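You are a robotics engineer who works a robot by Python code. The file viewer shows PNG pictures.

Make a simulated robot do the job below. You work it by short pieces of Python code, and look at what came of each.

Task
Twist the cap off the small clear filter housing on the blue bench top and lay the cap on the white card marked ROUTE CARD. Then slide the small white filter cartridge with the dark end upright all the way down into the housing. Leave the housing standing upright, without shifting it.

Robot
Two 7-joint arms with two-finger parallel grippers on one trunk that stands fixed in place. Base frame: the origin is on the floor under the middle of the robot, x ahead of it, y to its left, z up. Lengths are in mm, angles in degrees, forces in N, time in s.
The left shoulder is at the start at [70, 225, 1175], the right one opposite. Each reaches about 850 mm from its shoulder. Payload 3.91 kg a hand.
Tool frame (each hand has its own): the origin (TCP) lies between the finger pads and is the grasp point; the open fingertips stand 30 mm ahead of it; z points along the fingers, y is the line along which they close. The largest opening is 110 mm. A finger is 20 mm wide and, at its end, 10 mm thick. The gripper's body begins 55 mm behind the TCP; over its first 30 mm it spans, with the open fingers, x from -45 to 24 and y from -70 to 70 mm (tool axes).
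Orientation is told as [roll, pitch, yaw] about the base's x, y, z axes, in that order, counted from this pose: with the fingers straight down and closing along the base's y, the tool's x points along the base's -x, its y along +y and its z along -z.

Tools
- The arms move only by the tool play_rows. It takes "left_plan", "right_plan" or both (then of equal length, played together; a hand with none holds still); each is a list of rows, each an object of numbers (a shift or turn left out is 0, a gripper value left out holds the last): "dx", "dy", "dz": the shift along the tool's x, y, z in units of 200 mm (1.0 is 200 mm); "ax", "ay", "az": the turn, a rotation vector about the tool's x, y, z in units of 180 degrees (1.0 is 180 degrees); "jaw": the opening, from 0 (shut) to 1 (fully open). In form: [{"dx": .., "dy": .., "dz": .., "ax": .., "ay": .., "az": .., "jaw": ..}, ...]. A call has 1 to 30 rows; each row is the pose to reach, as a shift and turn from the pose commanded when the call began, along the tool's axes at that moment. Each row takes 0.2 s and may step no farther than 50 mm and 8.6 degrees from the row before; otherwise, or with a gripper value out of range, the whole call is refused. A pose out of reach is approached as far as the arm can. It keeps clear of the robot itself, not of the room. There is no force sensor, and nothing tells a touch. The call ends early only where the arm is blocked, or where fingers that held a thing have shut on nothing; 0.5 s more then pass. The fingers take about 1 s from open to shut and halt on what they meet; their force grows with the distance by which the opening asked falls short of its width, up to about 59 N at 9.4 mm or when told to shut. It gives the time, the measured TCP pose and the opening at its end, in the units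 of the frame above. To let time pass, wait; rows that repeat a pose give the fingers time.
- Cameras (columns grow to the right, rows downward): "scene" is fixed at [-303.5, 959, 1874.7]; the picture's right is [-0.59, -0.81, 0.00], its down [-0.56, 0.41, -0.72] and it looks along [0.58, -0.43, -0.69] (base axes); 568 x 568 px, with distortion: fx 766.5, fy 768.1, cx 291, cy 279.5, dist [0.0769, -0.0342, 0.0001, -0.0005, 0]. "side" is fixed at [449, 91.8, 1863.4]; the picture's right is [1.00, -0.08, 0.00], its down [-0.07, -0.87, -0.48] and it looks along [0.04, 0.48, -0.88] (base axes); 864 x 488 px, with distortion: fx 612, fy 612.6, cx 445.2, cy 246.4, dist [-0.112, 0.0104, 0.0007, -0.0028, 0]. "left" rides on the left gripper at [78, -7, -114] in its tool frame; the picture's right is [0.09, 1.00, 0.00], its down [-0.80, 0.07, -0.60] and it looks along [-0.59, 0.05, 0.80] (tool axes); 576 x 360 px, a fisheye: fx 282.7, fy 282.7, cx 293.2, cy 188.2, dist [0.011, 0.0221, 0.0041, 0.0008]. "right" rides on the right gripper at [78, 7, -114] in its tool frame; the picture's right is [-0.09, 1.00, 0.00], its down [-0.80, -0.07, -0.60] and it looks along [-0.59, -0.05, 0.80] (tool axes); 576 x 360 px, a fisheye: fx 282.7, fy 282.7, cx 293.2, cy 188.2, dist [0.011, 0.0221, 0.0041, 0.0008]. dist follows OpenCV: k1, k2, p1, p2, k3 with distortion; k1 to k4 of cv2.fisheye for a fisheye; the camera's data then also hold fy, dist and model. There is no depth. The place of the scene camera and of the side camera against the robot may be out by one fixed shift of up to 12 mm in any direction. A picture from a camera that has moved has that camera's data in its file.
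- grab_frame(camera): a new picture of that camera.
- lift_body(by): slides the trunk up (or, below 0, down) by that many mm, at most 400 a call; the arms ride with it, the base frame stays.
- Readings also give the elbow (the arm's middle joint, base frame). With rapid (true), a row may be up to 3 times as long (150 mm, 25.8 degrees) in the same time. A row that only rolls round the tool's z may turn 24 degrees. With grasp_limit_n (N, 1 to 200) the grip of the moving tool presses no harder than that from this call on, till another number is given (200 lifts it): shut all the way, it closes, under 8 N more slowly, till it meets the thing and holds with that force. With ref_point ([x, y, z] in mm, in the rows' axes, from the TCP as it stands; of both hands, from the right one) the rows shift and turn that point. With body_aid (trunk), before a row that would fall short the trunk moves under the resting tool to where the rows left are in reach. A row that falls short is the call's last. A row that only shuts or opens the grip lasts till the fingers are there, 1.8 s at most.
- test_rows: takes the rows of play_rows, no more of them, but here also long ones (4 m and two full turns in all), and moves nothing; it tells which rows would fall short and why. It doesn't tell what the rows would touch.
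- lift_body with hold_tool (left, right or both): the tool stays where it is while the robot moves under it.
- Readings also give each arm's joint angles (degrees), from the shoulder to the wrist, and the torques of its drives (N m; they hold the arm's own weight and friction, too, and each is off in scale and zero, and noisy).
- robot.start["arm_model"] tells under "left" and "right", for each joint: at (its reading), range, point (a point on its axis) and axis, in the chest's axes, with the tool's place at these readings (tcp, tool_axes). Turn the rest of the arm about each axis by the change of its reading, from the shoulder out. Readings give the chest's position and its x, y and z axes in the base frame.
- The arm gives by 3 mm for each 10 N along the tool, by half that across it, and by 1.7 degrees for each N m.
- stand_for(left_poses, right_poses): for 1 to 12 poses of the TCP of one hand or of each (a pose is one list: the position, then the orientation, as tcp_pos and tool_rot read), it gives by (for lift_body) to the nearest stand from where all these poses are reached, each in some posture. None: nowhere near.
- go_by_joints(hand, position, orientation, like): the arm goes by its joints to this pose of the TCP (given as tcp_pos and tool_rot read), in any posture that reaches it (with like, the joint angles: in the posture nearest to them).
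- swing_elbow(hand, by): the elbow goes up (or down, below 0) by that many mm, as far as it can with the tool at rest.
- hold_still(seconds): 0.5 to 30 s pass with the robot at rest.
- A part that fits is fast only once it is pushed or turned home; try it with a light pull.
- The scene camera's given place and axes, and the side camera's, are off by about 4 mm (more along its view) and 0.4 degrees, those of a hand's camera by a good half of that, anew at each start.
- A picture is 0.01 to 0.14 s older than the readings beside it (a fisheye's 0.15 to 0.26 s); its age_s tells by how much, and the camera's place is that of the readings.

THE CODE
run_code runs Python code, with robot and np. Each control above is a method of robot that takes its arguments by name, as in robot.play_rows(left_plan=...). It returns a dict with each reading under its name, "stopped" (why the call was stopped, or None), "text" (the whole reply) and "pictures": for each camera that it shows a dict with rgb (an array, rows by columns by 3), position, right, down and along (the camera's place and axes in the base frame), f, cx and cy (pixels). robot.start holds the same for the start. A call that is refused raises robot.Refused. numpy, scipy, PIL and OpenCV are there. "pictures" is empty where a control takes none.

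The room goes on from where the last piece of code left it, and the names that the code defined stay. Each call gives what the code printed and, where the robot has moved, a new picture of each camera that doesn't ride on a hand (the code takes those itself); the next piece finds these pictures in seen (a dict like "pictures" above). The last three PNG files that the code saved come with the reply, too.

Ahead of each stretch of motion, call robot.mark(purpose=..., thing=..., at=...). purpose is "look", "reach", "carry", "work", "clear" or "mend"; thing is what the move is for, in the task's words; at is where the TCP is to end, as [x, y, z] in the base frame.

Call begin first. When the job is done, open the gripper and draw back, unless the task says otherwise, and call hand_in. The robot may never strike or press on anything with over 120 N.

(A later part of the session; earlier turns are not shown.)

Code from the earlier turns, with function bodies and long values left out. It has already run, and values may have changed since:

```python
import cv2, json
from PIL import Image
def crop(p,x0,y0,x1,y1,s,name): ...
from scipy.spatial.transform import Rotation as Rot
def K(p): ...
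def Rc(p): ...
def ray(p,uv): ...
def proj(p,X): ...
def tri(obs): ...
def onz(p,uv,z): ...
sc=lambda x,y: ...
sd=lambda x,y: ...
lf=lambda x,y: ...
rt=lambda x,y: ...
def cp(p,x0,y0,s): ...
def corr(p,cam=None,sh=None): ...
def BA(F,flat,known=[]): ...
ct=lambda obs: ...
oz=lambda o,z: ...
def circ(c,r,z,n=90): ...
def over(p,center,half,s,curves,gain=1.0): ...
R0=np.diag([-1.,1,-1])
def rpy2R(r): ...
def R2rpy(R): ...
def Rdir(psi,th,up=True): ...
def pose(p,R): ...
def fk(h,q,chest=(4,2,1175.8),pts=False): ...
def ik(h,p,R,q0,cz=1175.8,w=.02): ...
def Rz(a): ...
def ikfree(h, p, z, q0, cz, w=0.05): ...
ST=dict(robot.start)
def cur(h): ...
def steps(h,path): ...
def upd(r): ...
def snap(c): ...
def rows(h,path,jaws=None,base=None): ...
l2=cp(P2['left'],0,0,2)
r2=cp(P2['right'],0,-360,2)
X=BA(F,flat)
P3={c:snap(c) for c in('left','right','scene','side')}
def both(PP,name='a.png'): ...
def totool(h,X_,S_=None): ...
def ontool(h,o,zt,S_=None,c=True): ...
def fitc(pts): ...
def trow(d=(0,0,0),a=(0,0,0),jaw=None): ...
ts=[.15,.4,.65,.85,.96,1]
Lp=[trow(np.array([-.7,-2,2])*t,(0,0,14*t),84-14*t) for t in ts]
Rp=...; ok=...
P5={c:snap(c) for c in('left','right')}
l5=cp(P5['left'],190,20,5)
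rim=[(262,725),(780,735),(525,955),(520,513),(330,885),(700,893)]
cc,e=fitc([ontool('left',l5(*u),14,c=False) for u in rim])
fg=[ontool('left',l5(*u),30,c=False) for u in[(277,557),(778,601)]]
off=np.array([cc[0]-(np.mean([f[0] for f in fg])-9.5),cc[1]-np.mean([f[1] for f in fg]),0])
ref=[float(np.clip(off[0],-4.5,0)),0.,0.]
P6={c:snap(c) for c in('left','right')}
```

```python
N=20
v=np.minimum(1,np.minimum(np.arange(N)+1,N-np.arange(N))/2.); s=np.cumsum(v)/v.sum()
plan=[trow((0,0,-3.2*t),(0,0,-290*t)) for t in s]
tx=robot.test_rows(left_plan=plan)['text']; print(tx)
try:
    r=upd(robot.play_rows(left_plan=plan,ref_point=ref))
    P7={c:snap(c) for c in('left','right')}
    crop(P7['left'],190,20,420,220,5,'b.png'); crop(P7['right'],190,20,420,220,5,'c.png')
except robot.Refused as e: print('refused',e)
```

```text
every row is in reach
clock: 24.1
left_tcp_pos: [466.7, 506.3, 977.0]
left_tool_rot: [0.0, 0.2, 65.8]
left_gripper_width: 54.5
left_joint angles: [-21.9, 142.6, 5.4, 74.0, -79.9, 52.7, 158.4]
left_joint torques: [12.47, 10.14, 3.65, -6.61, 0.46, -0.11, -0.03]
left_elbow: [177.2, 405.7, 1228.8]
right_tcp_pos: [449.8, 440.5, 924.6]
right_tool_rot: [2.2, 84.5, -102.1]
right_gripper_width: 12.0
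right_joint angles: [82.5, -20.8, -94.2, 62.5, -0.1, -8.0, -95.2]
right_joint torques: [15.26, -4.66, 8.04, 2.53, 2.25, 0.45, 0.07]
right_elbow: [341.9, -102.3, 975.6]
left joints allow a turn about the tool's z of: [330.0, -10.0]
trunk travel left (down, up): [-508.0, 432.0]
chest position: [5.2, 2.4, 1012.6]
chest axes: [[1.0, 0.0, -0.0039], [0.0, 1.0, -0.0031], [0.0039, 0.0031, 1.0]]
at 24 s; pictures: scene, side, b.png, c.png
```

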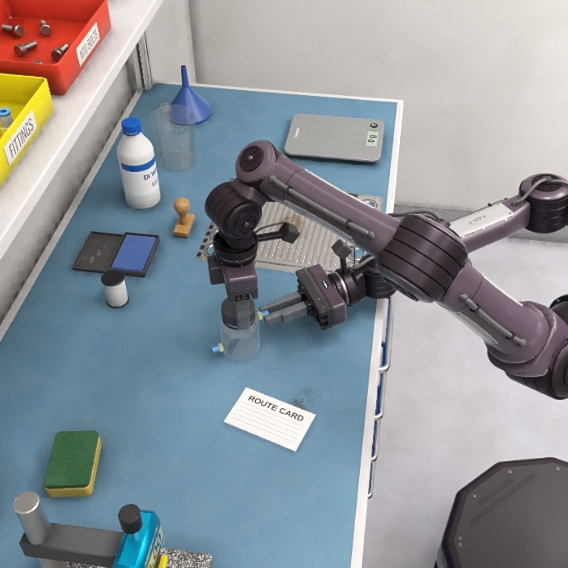

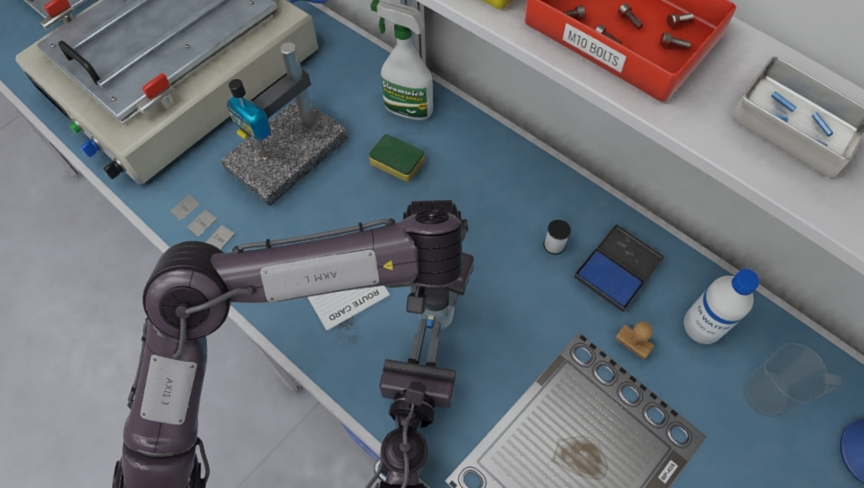

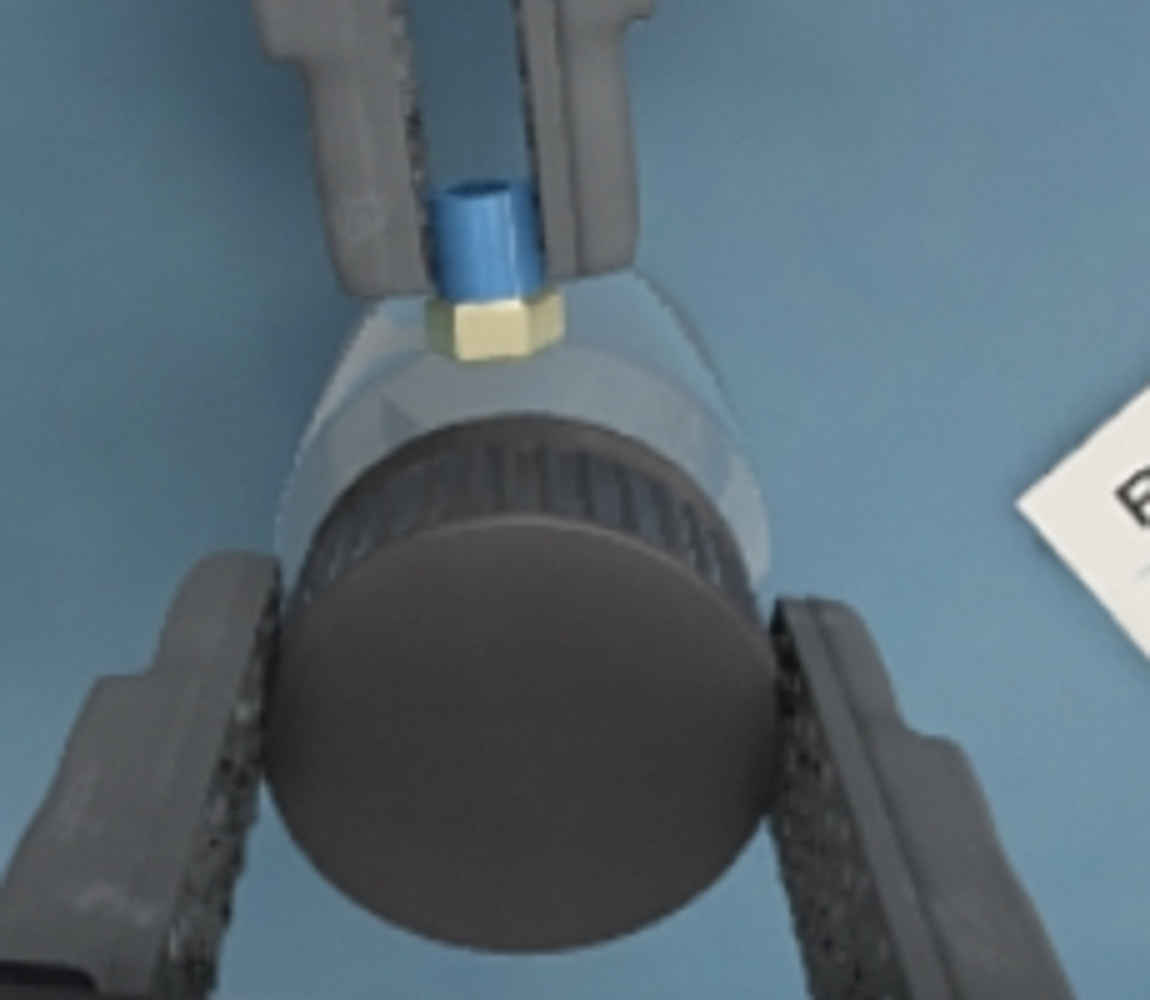

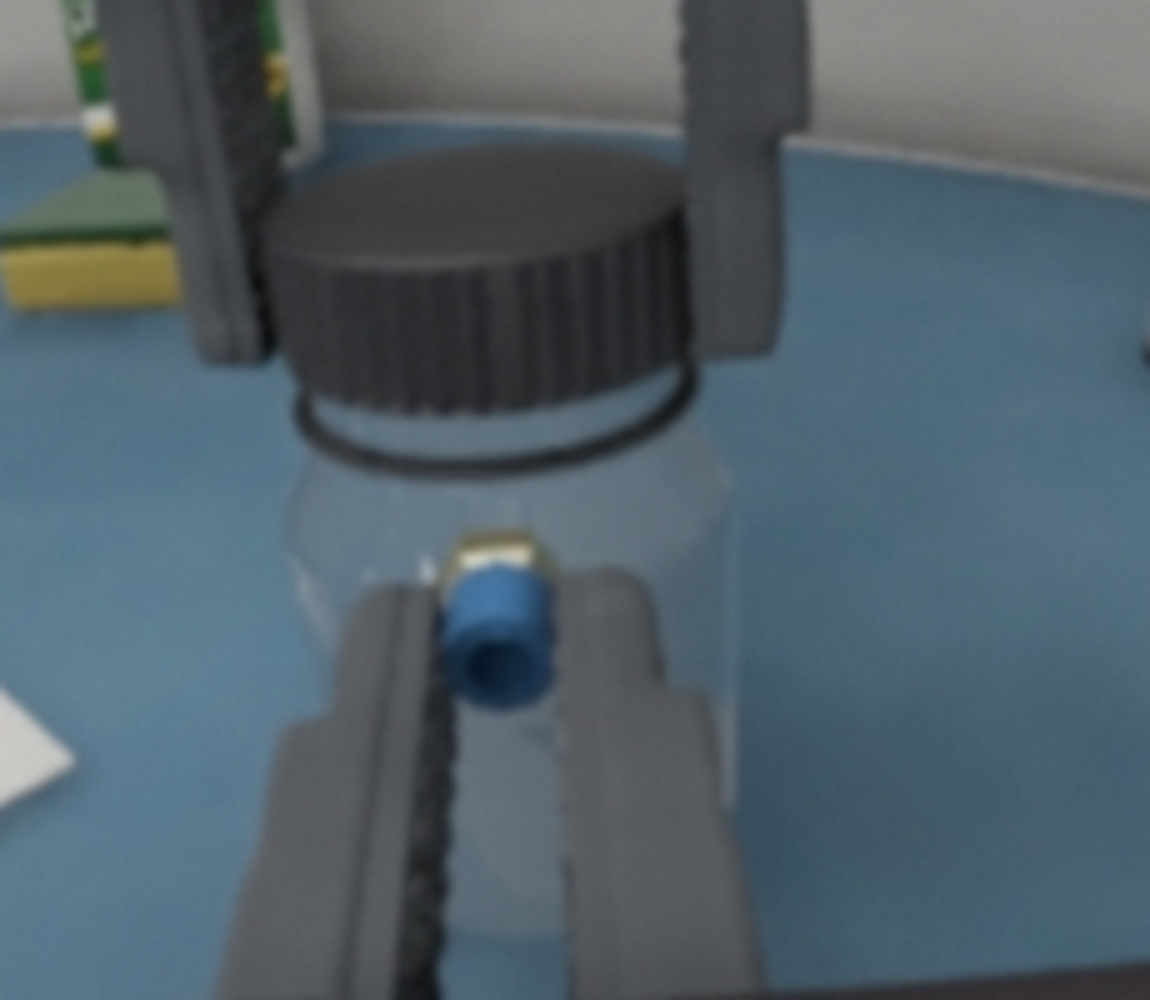

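```python
p,R=cur('left')
d=R.T@np.array([1.5,-.3,6])
r=upd(robot.play_rows(left_plan=[trow(d*t) for t in (.4,1)]))
P8={c:snap(c) for c in('left','right')}
crop(P8['right'],190,20,420,220,5,'c.png')
```

```text
clock: 24.9
left_tcp_pos: [468.7, 507.7, 980.4]
left_tool_rot: [0.0, 0.1, 65.7]
left_gripper_width: 54.5
left_joint angles: [-22.2, 143.5, 5.1, 72.9, -80.5, 53.8, 157.3]
left_joint torques: [12.66, 10.23, 3.64, -6.93, 0.44, 0.02, -0.01]
left_elbow: [179.3, 401.1, 1230.4]
right_tcp_pos: [450.5, 440.9, 923.8]
right_tool_rot: [1.7, 84.7, -102.3]
right_gripper_width: 12.0
right_joint angles: [82.3, -20.8, -94.3, 62.3, 0.5, -7.7, -95.4]
right_joint torques: [16.5, -5.86, 7.54, 2.65, 2.13, 0.58, -0.02]
right_elbow: [340.8, -100.2, 974.2]
left joints allow a turn about the tool's z of: [330.0, -10.0]
trunk travel left (down, up): [-508.0, 432.0]
chest position: [5.5, 2.4, 1012.6]
chest axes: [[1.0, -0.0001, -0.0042], [0.0001, 1.0, -0.003], [0.0042, 0.003, 1.0]]
at 25 s; pictures: scene, side, c.png
```

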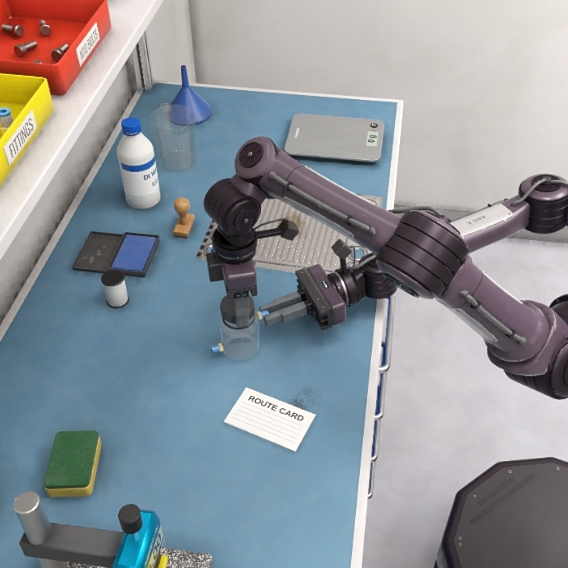

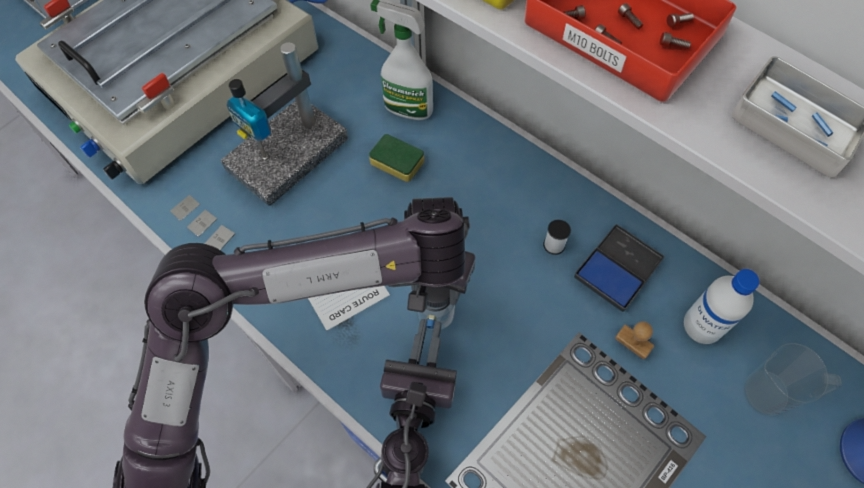

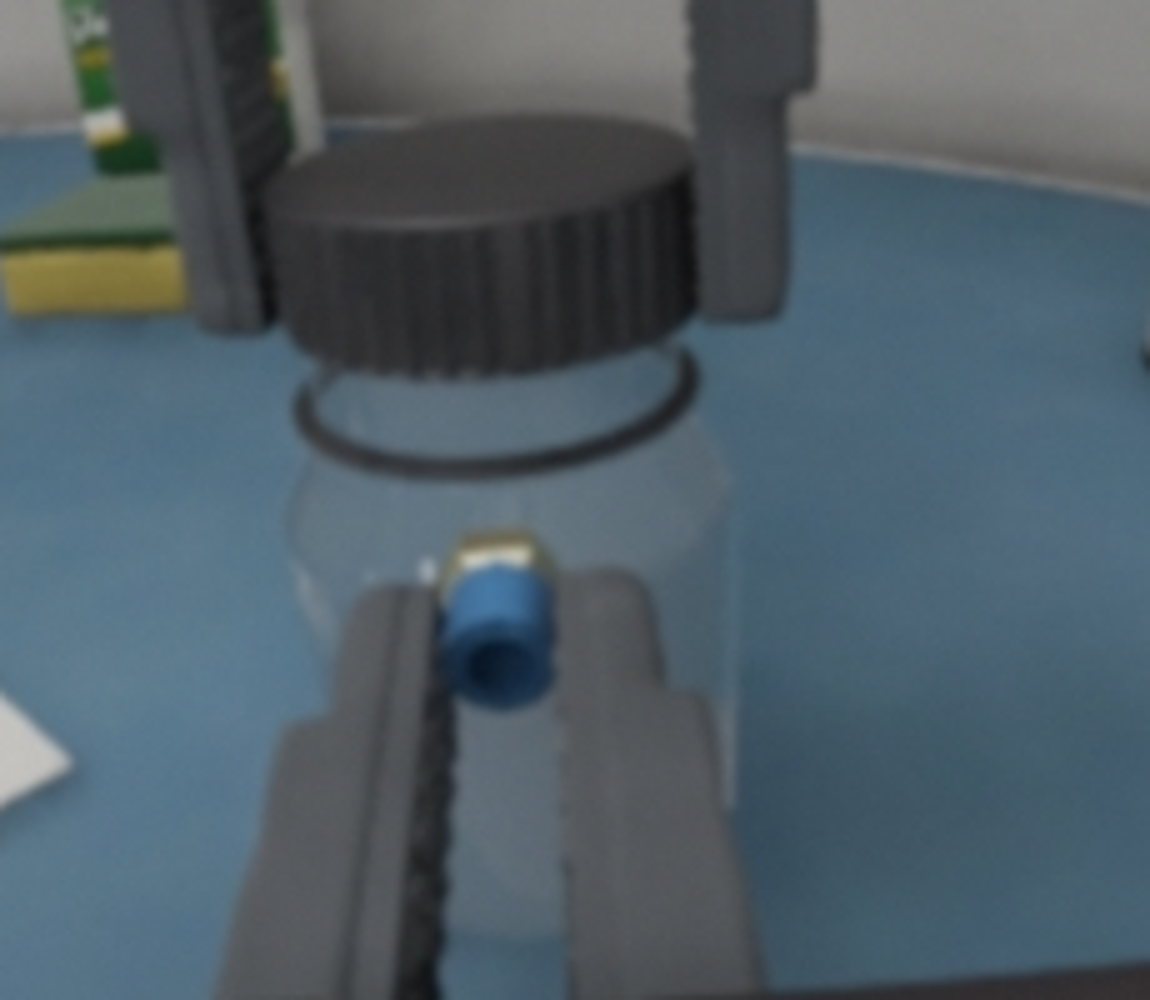

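```python
from scipy.interpolate import PchipInterpolator
from scipy.spatial.transform import Slerp
def ease(N,k=3.):
    v=np.minimum(1,np.minimum(np.arange(N)+1,N-np.arange(N))/k); return np.cumsum(v)/v.sum()
def slerp(Ra,Rb,t): return Slerp([0,1],Rot.from_matrix([Ra,Rb]))(float(np.clip(t,0,1))).as_matrix()
card=np.mean([X[k] for k in('c1','c2','c3','c4')],0); print(card)
p,R=cur('left'); Rb=Rz(45)@R0
pe=np.r_[card[:2],894.]-Rb@np.array(ref)
fs=[0,0,0,.06,.2,.38,.56,.73,.87,.96,1,1,1,1]
zs=[986,995,1002,1005,1005,1003,993,975,953,931,913,902,896,894]
path=[(np.r_[p[:2]+(pe-p)[:2]*f,z],slerp(R,Rb,f)) for f,z in zip(fs,zs)]
print(steps('left',path))
tx=robot.test_rows(left_plan=rows('left',path))['text']; print(tx)
if tx.startswith('every'):
    robot.mark(purpose='carry',thing='cap, onto the ROUTE CARD',at=[float(v) for v in pe])
    r=upd(robot.play_rows(left_plan=rows('left',path)))
    P9={c:snap(c) for c in('left','right','scene','side')}; S9=dict(ST)
    both(P9); crop(P9['right'],0,90,230,290,5,'b.png'); crop(P9['right'],190,20,420,220,5,'c.png')
```

```text
[313.95435473 557.59718119 861.08290952]
(np.float64(33.3), np.float64(3.7))
every row is in reach
clock: 27.9
left_tcp_pos: [311.3, 553.6, 894.9]
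left_tool_rot: [0.1, -0.2, 45.2]
left_gripper_width: 54.5
left_joint angles: [16.3, 133.7, -29.4, 105.2, -69.9, 37.6, 139.6]
left_joint torques: [4.63, 11.83, 5.04, -5.03, 0.12, 0.02, -0.04]
left_elbow: [29.4, 451.7, 1209.8]
right_tcp_pos: [449.5, 440.1, 925.2]
right_tool_rot: [3.4, 84.6, -100.4]
right_gripper_width: 12.0
right_joint angles: [82.4, -20.6, -94.2, 62.3, 0.2, -7.3, -95.4]
right_joint torques: [16.45, -3.84, 8.64, 1.79, 2.55, 0.11, 0.15]
right_elbow: [340.7, -103.4, 975.8]
left joints allow a turn about the tool's z of: [320.0, -30.0]
trunk travel left (down, up): [-508.0, 432.0]
chest position: [3.1, 2.9, 1013.9]
chest axes: [[1.0, 0.0, -0.0032], [0.0, 1.0, -0.0034], [0.0032, 0.0034, 1.0]]
at 28 s; pictures: scene, side, a.png, b.png, c.png
```

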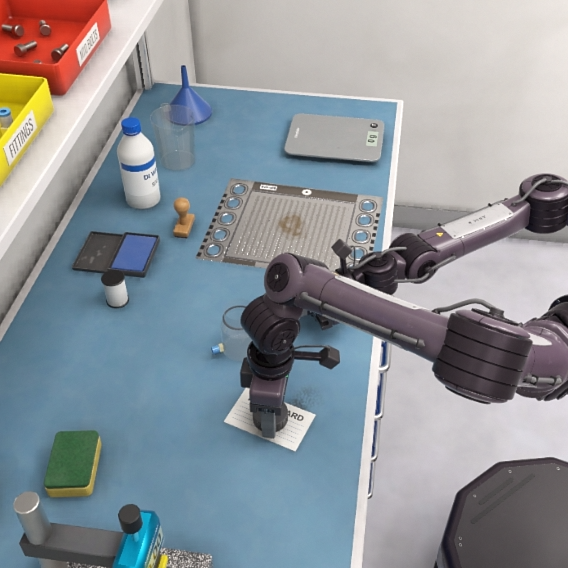

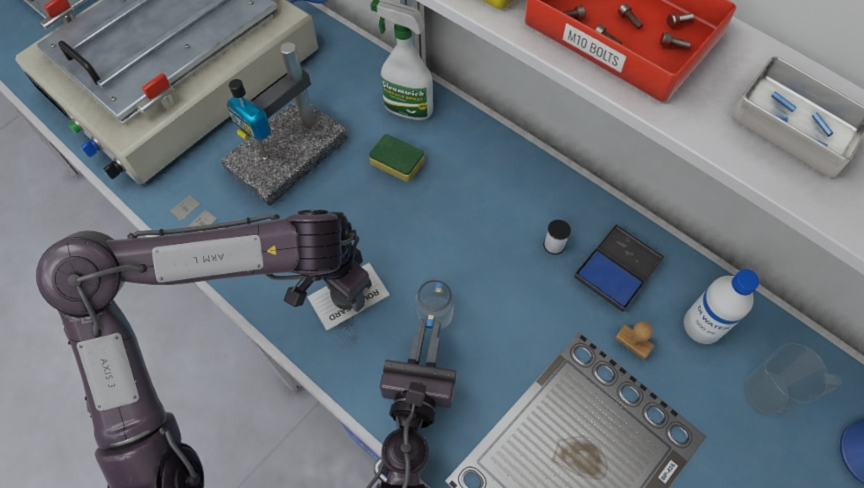

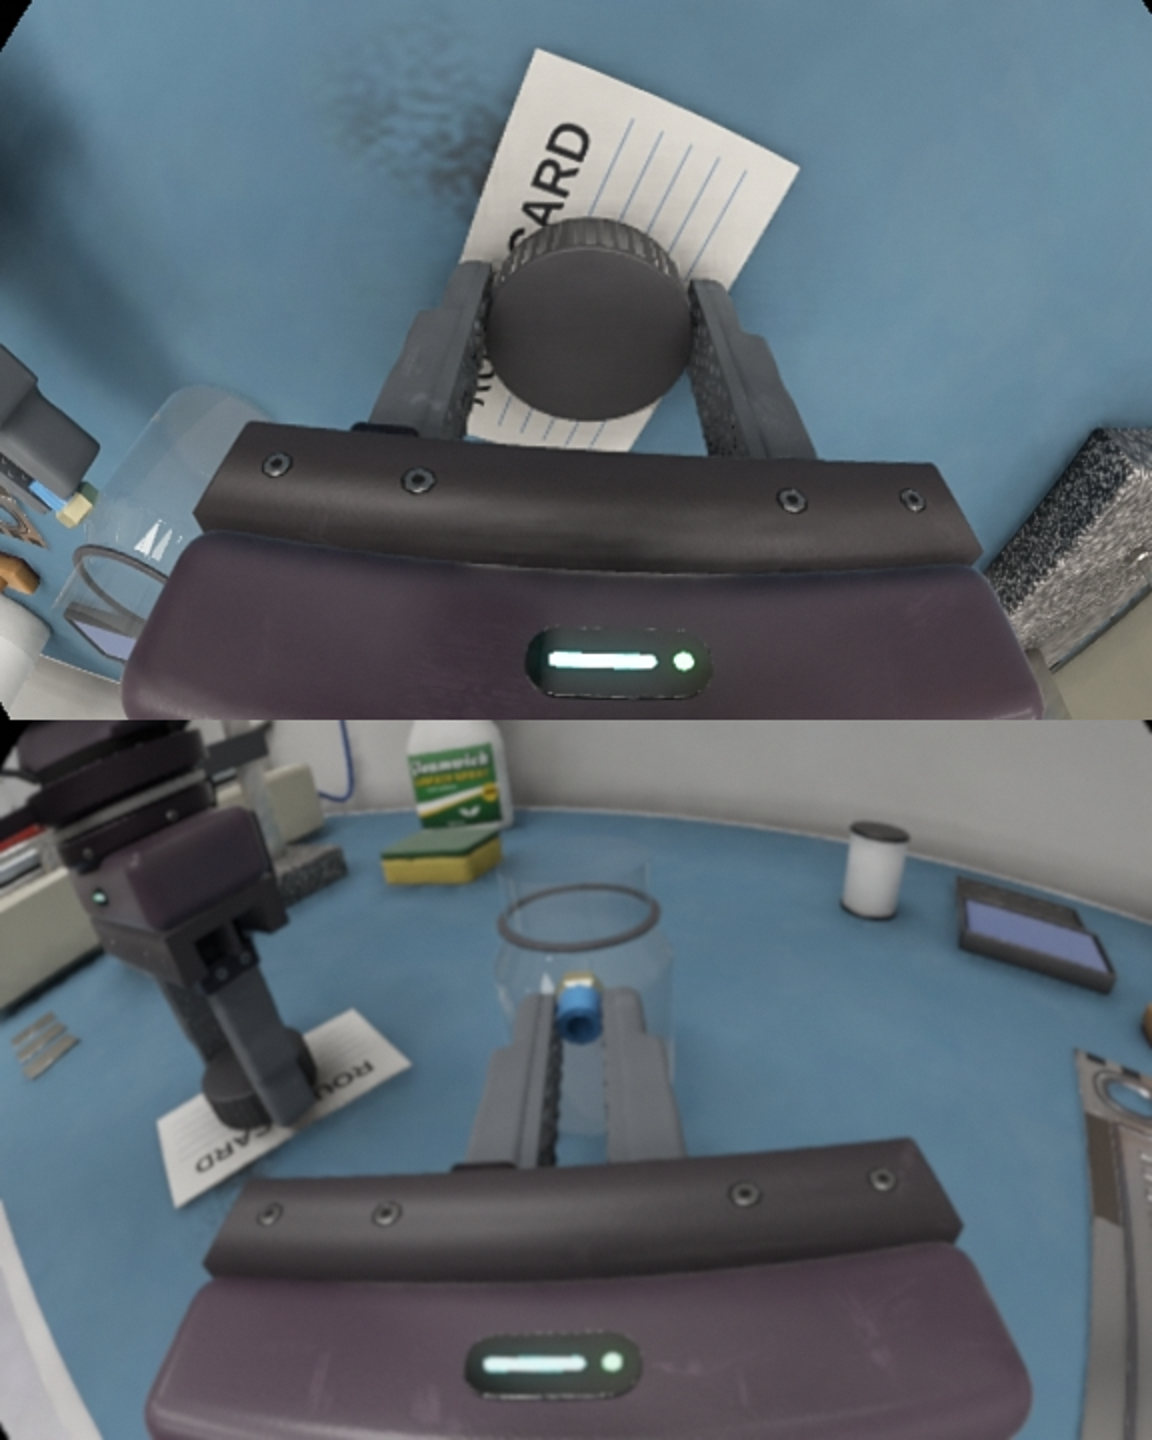

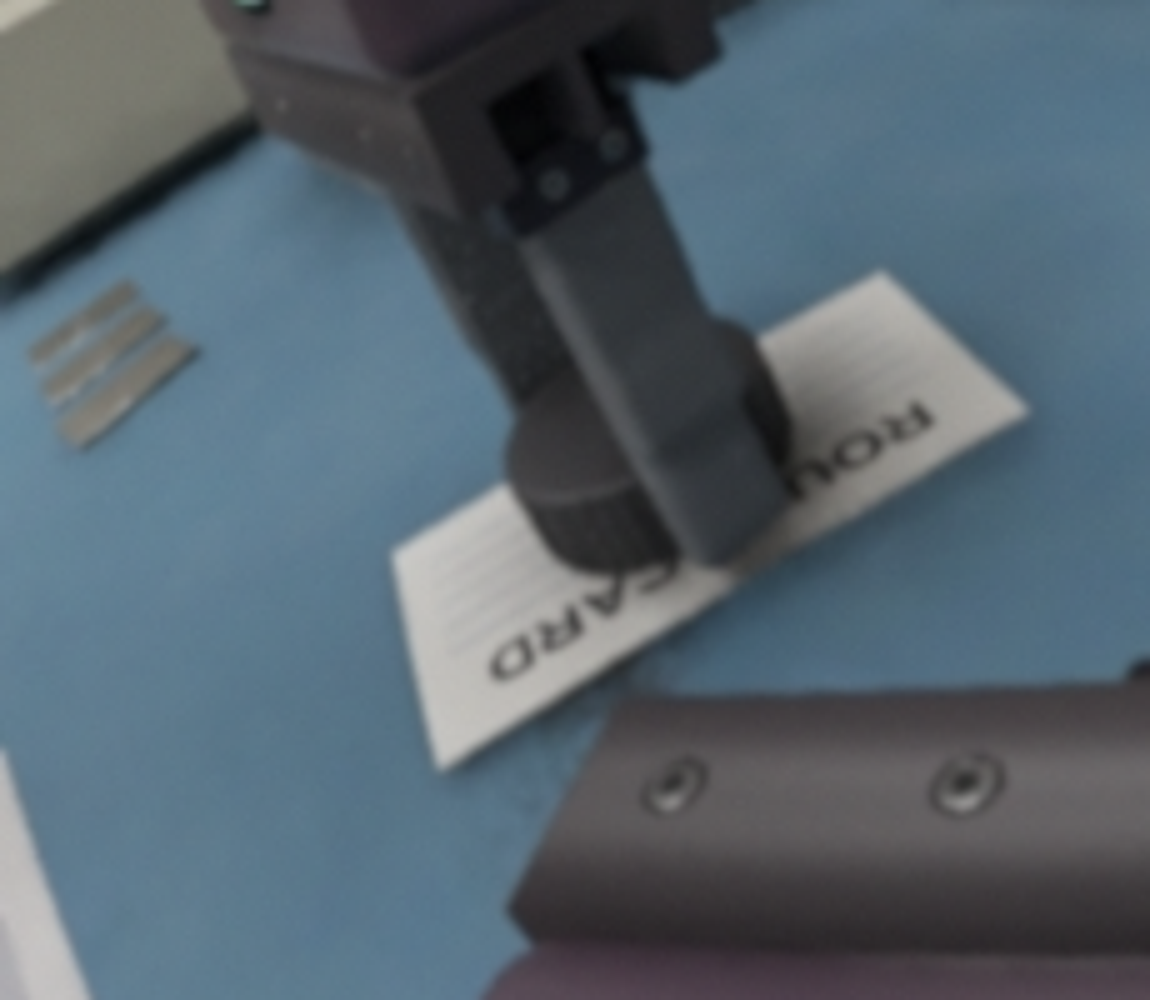

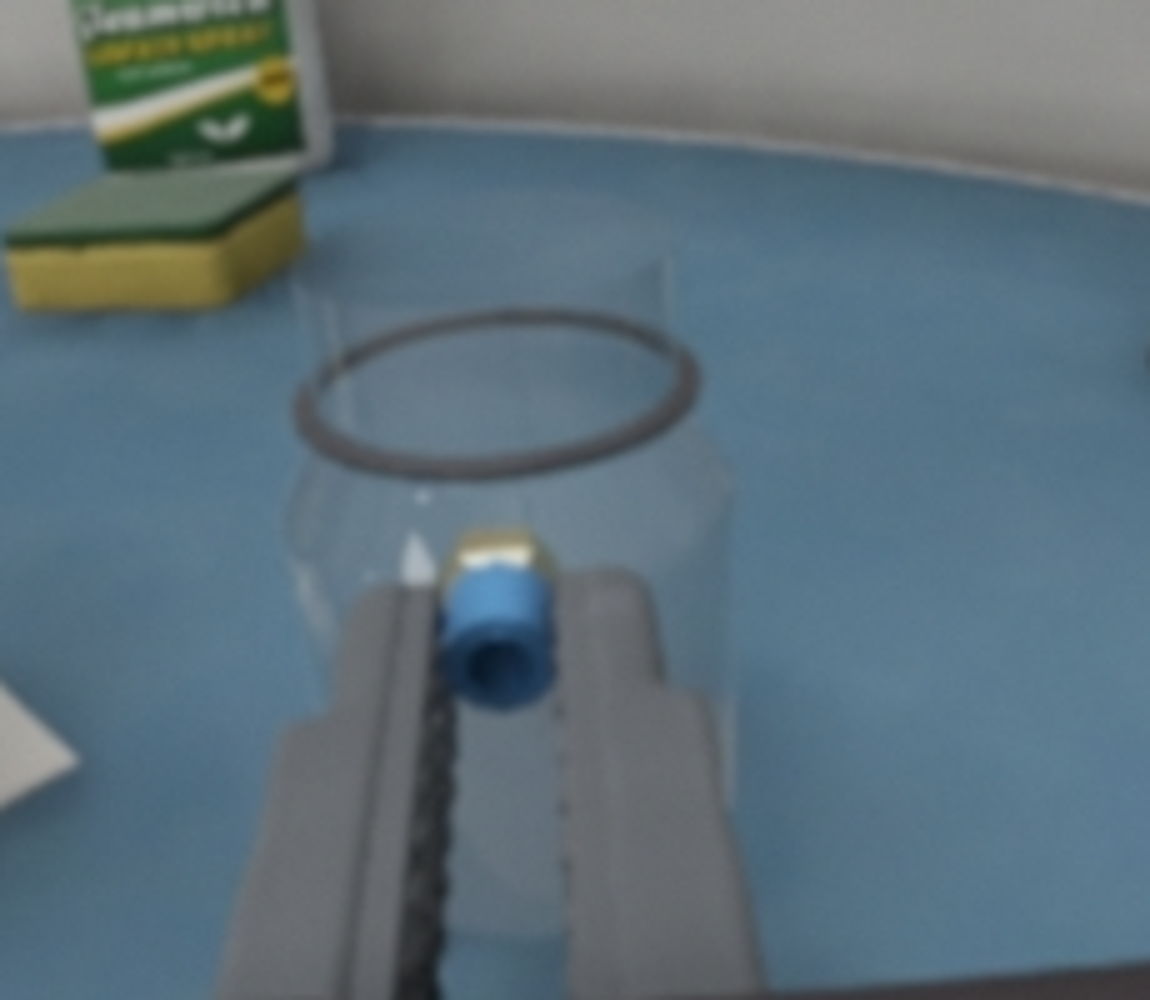

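```python
def avg(c,n=6):
    ps=[snap(c) for _ in range(n)]; p=dict(ps[0]); p['f32']=np.mean([q['rgb'].astype(float) for q in ps],0); p['rgb']=p['f32'].round().astype(np.uint8); return p
def crop2(p,x0,y0,x1,y1,s,gain=1):
    im=cv2.resize(p.get('f32',p['rgb'].astype(float))[y0:y1,x0:x1],None,fx=s,fy=s,interpolation=cv2.INTER_CUBIC)
    if gain!=1: im=(im-np.median(im,axis=(0,1)))*gain+128
    return np.clip(im,0,255).astype(np.uint8)
A9={c:avg(c,8) for c in('right','side','left')}
Image.fromarray(crop2(A9['right'],235,45,345,135,10,5)).save('a.png')
Image.fromarray(crop2(A9['side'],405,270,465,330,16,4)).save('b.png')
r9=cp(P9['right'],0,-360,2); l3b=cp(P3['left'],0,0,2); r3b=cp(P3['right'],0,-360,2)
print(ct([r9(879,832),l3b(40,318),l2(203,185),r2(832,996),sd(1077,118),r3b(855,815)]))
C=np.array([703.,628.])
TILT=38
Rg=Rdir(32,90-TILT,up=False)
gp=np.array([4.,0,24])   # tool point that lies on the cartridge's axis
pg=np.r_[C,908.]-Rg@gp; print(pg)
ppre=pg-30*Rg[:,2]+[0,0,22]
p,R=cur('left')
way=np.array([p,p+[0,0,30],[335,568,965],[430,595,1000],[560,608,1003],[640,610,992],ppre])
L=np.r_[0,np.cumsum(np.linalg.norm(np.diff(way,axis=0),axis=1))]; sp=PchipInterpolator(L/L[-1],way)
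path=[(sp(t),slerp(R,Rg,(t-.07)/.85)) for t in ease(15)]
print(steps('left',path))
ext=path+[(pg,Rg),(pg+[8,5,-3],Rg),(pg+[-10,-6,60],Rg),(pg+[-60,-30,110],Rg),(np.r_[467,508,1020]-Rdir(15,90-TILT,False)@gp,Rdir(15,90-TILT,False)),(np.r_[467,508,966]-Rdir(15,90-TILT,False)@gp,Rdir(15,90-TILT,False))]
print(robot.test_rows(left_plan=rows('left',ext,[70]*17+[40]*4))['text'])
```

```text
(array([703. , 630. , 918.7]), [2.7, 4.6, 6.9, 2.2, 0.6, 3.5])
[693.14243107 621.84030729 929.37490399]
(np.float64(35.6), np.float64(3.6))
every row is in reach
at 28 s; pictures: scene, side, a.png, b.png
```

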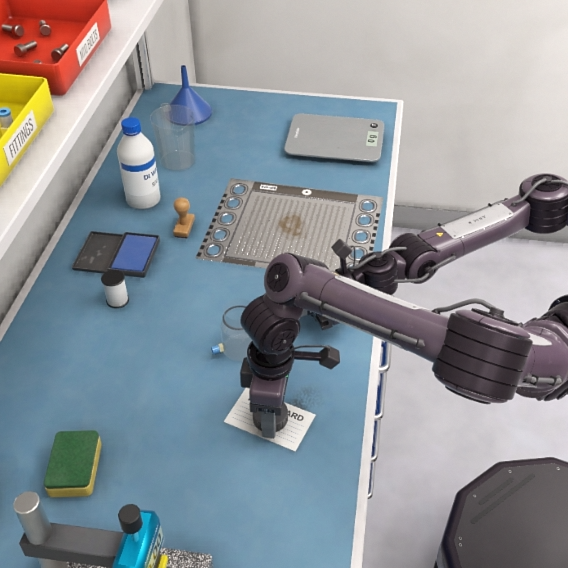

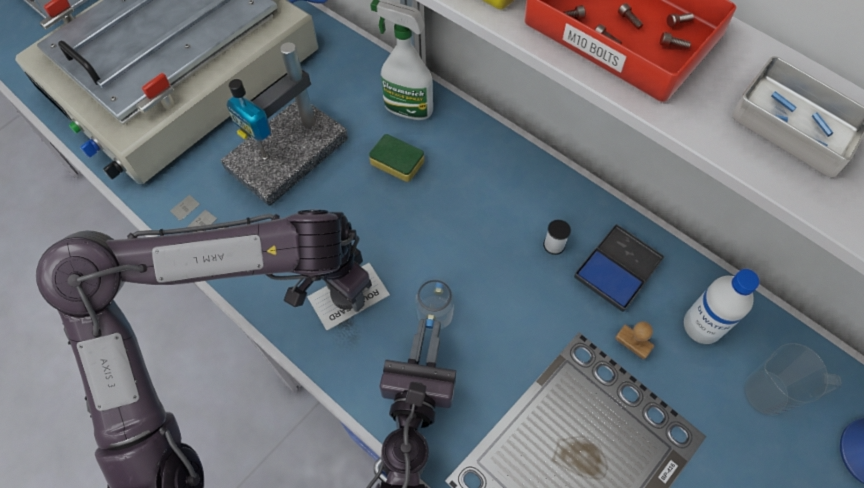

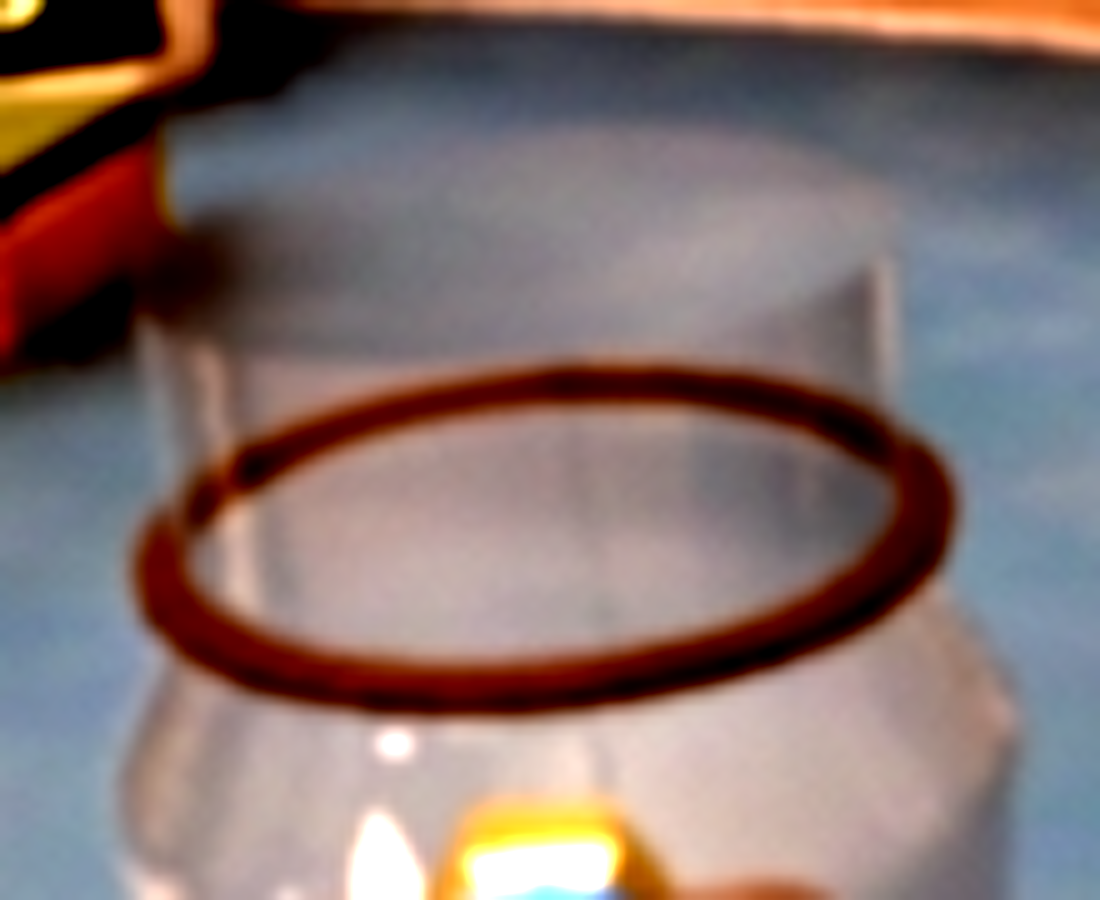

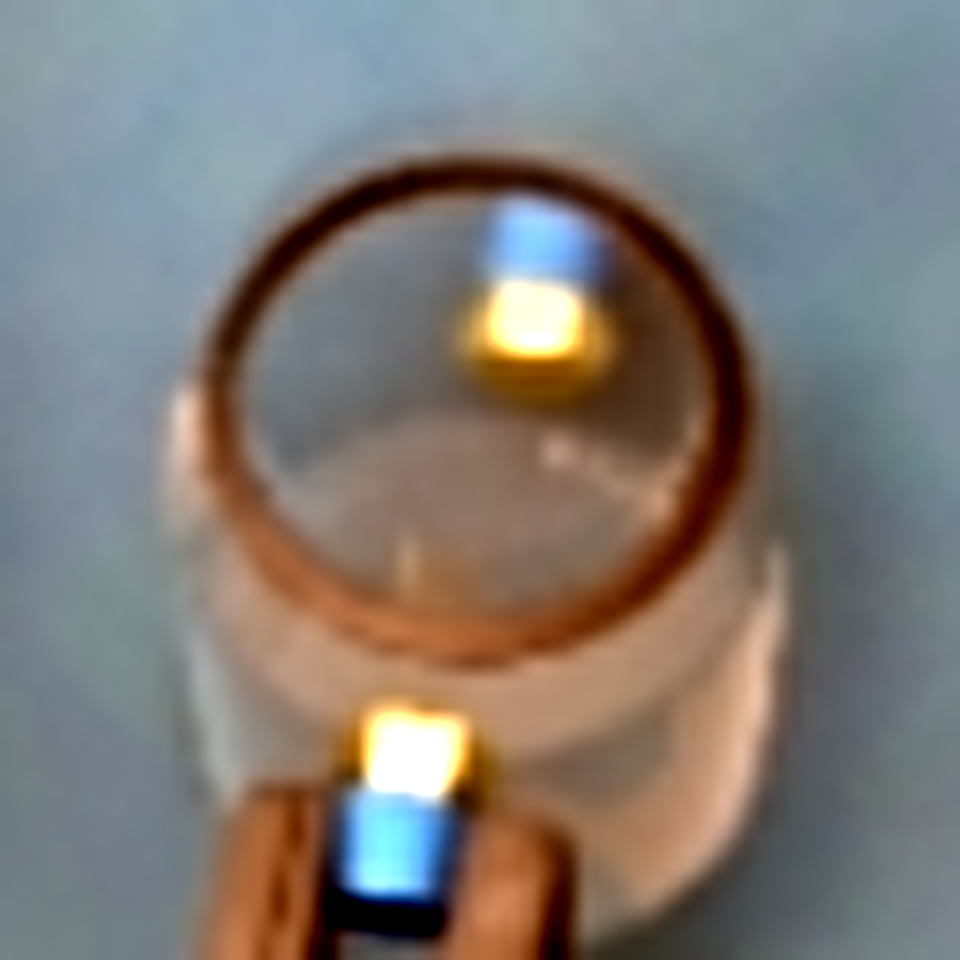

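```python
robot.mark(purpose='clear',thing='cap on the ROUTE CARD',at=[311.,554.,894.])
r=upd(robot.play_rows(left_plan=[{'jaw':72/110}]))
robot.mark(purpose='reach',thing='white filter cartridge',at=[float(v) for v in pg])
r=upd(robot.play_rows(left_plan=rows('left',path)))
P10={c:avg(c,4) for c in('left','right','scene','side')}; S10=dict(ST)
both(P10); crop(P10['left'],190,20,420,220,5,'b.png'); crop(P10['right'],360,0,500,110,8,'c.png')
```

```text
clock: 28.7
left_tcp_pos: [311.7, 554.2, 895.3]
left_tool_rot: [0.1, -0.1, 45.2]
left_gripper_width: 72.2
left_joint angles: [16.1, 133.7, -29.3, 105.1, -69.9, 37.6, 139.6]
left_joint torques: [5.19, 11.78, 5.22, -4.83, 0.04, 0.01, 0.03]
left_elbow: [30.3, 450.5, 1210.5]
right_tcp_pos: [449.7, 440.2, 925.1]
right_tool_rot: [3.3, 84.7, -100.5]
right_gripper_width: 12.0
right_joint angles: [82.4, -20.6, -94.2, 62.3, 0.2, -7.3, -95.4]
right_joint torques: [16.39, -4.08, 8.84, 1.81, 2.62, 0.06, 0.15]
right_elbow: [340.7, -103.4, 975.8]
left joints allow a turn about the tool's z of: [320.0, -30.0]
trunk travel left (down, up): [-508.0, 432.0]
chest position: [3.2, 3.0, 1013.9]
chest axes: [[1.0, 0.0, -0.0033], [0.0, 1.0, -0.0035], [0.0033, 0.0035, 1.0]]
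clock: 32.2
left_tcp_pos: [678.4, 611.4, 976.4]
left_tool_rot: [-0.5, -38.2, 32.0]
left_gripper_width: 72.2
left_joint angles: [-47.5, 142.4, 15.9, 45.5, -42.4, 30.1, 139.6]
left_joint torques: [17.49, 7.47, 2.78, -6.74, 0.87, -0.51, 0.02]
left_elbow: [260.5, 403.2, 1161.8]
right_tcp_pos: [449.4, 440.2, 925.3]
right_tool_rot: [3.6, 84.7, -100.3]
right_gripper_width: 12.0
right_joint angles: [82.5, -20.6, -94.2, 62.6, 0.2, -7.5, -95.4]
right_joint torques: [16.17, -3.85, 8.57, 1.94, 2.61, 0.07, 0.15]
right_elbow: [340.7, -103.4, 975.8]
left joints allow a turn about the tool's z of: [320.0, -70.0]
trunk travel left (down, up): [-508.0, 432.0]
chest position: [3.7, 2.5, 1012.1]
chest axes: [[1.0, 0.0, -0.0046], [0.0, 1.0, -0.0033], [0.0046, 0.0033, 1.0]]
at 32 s; pictures: scene, side, a.png, b.png, c.png
```

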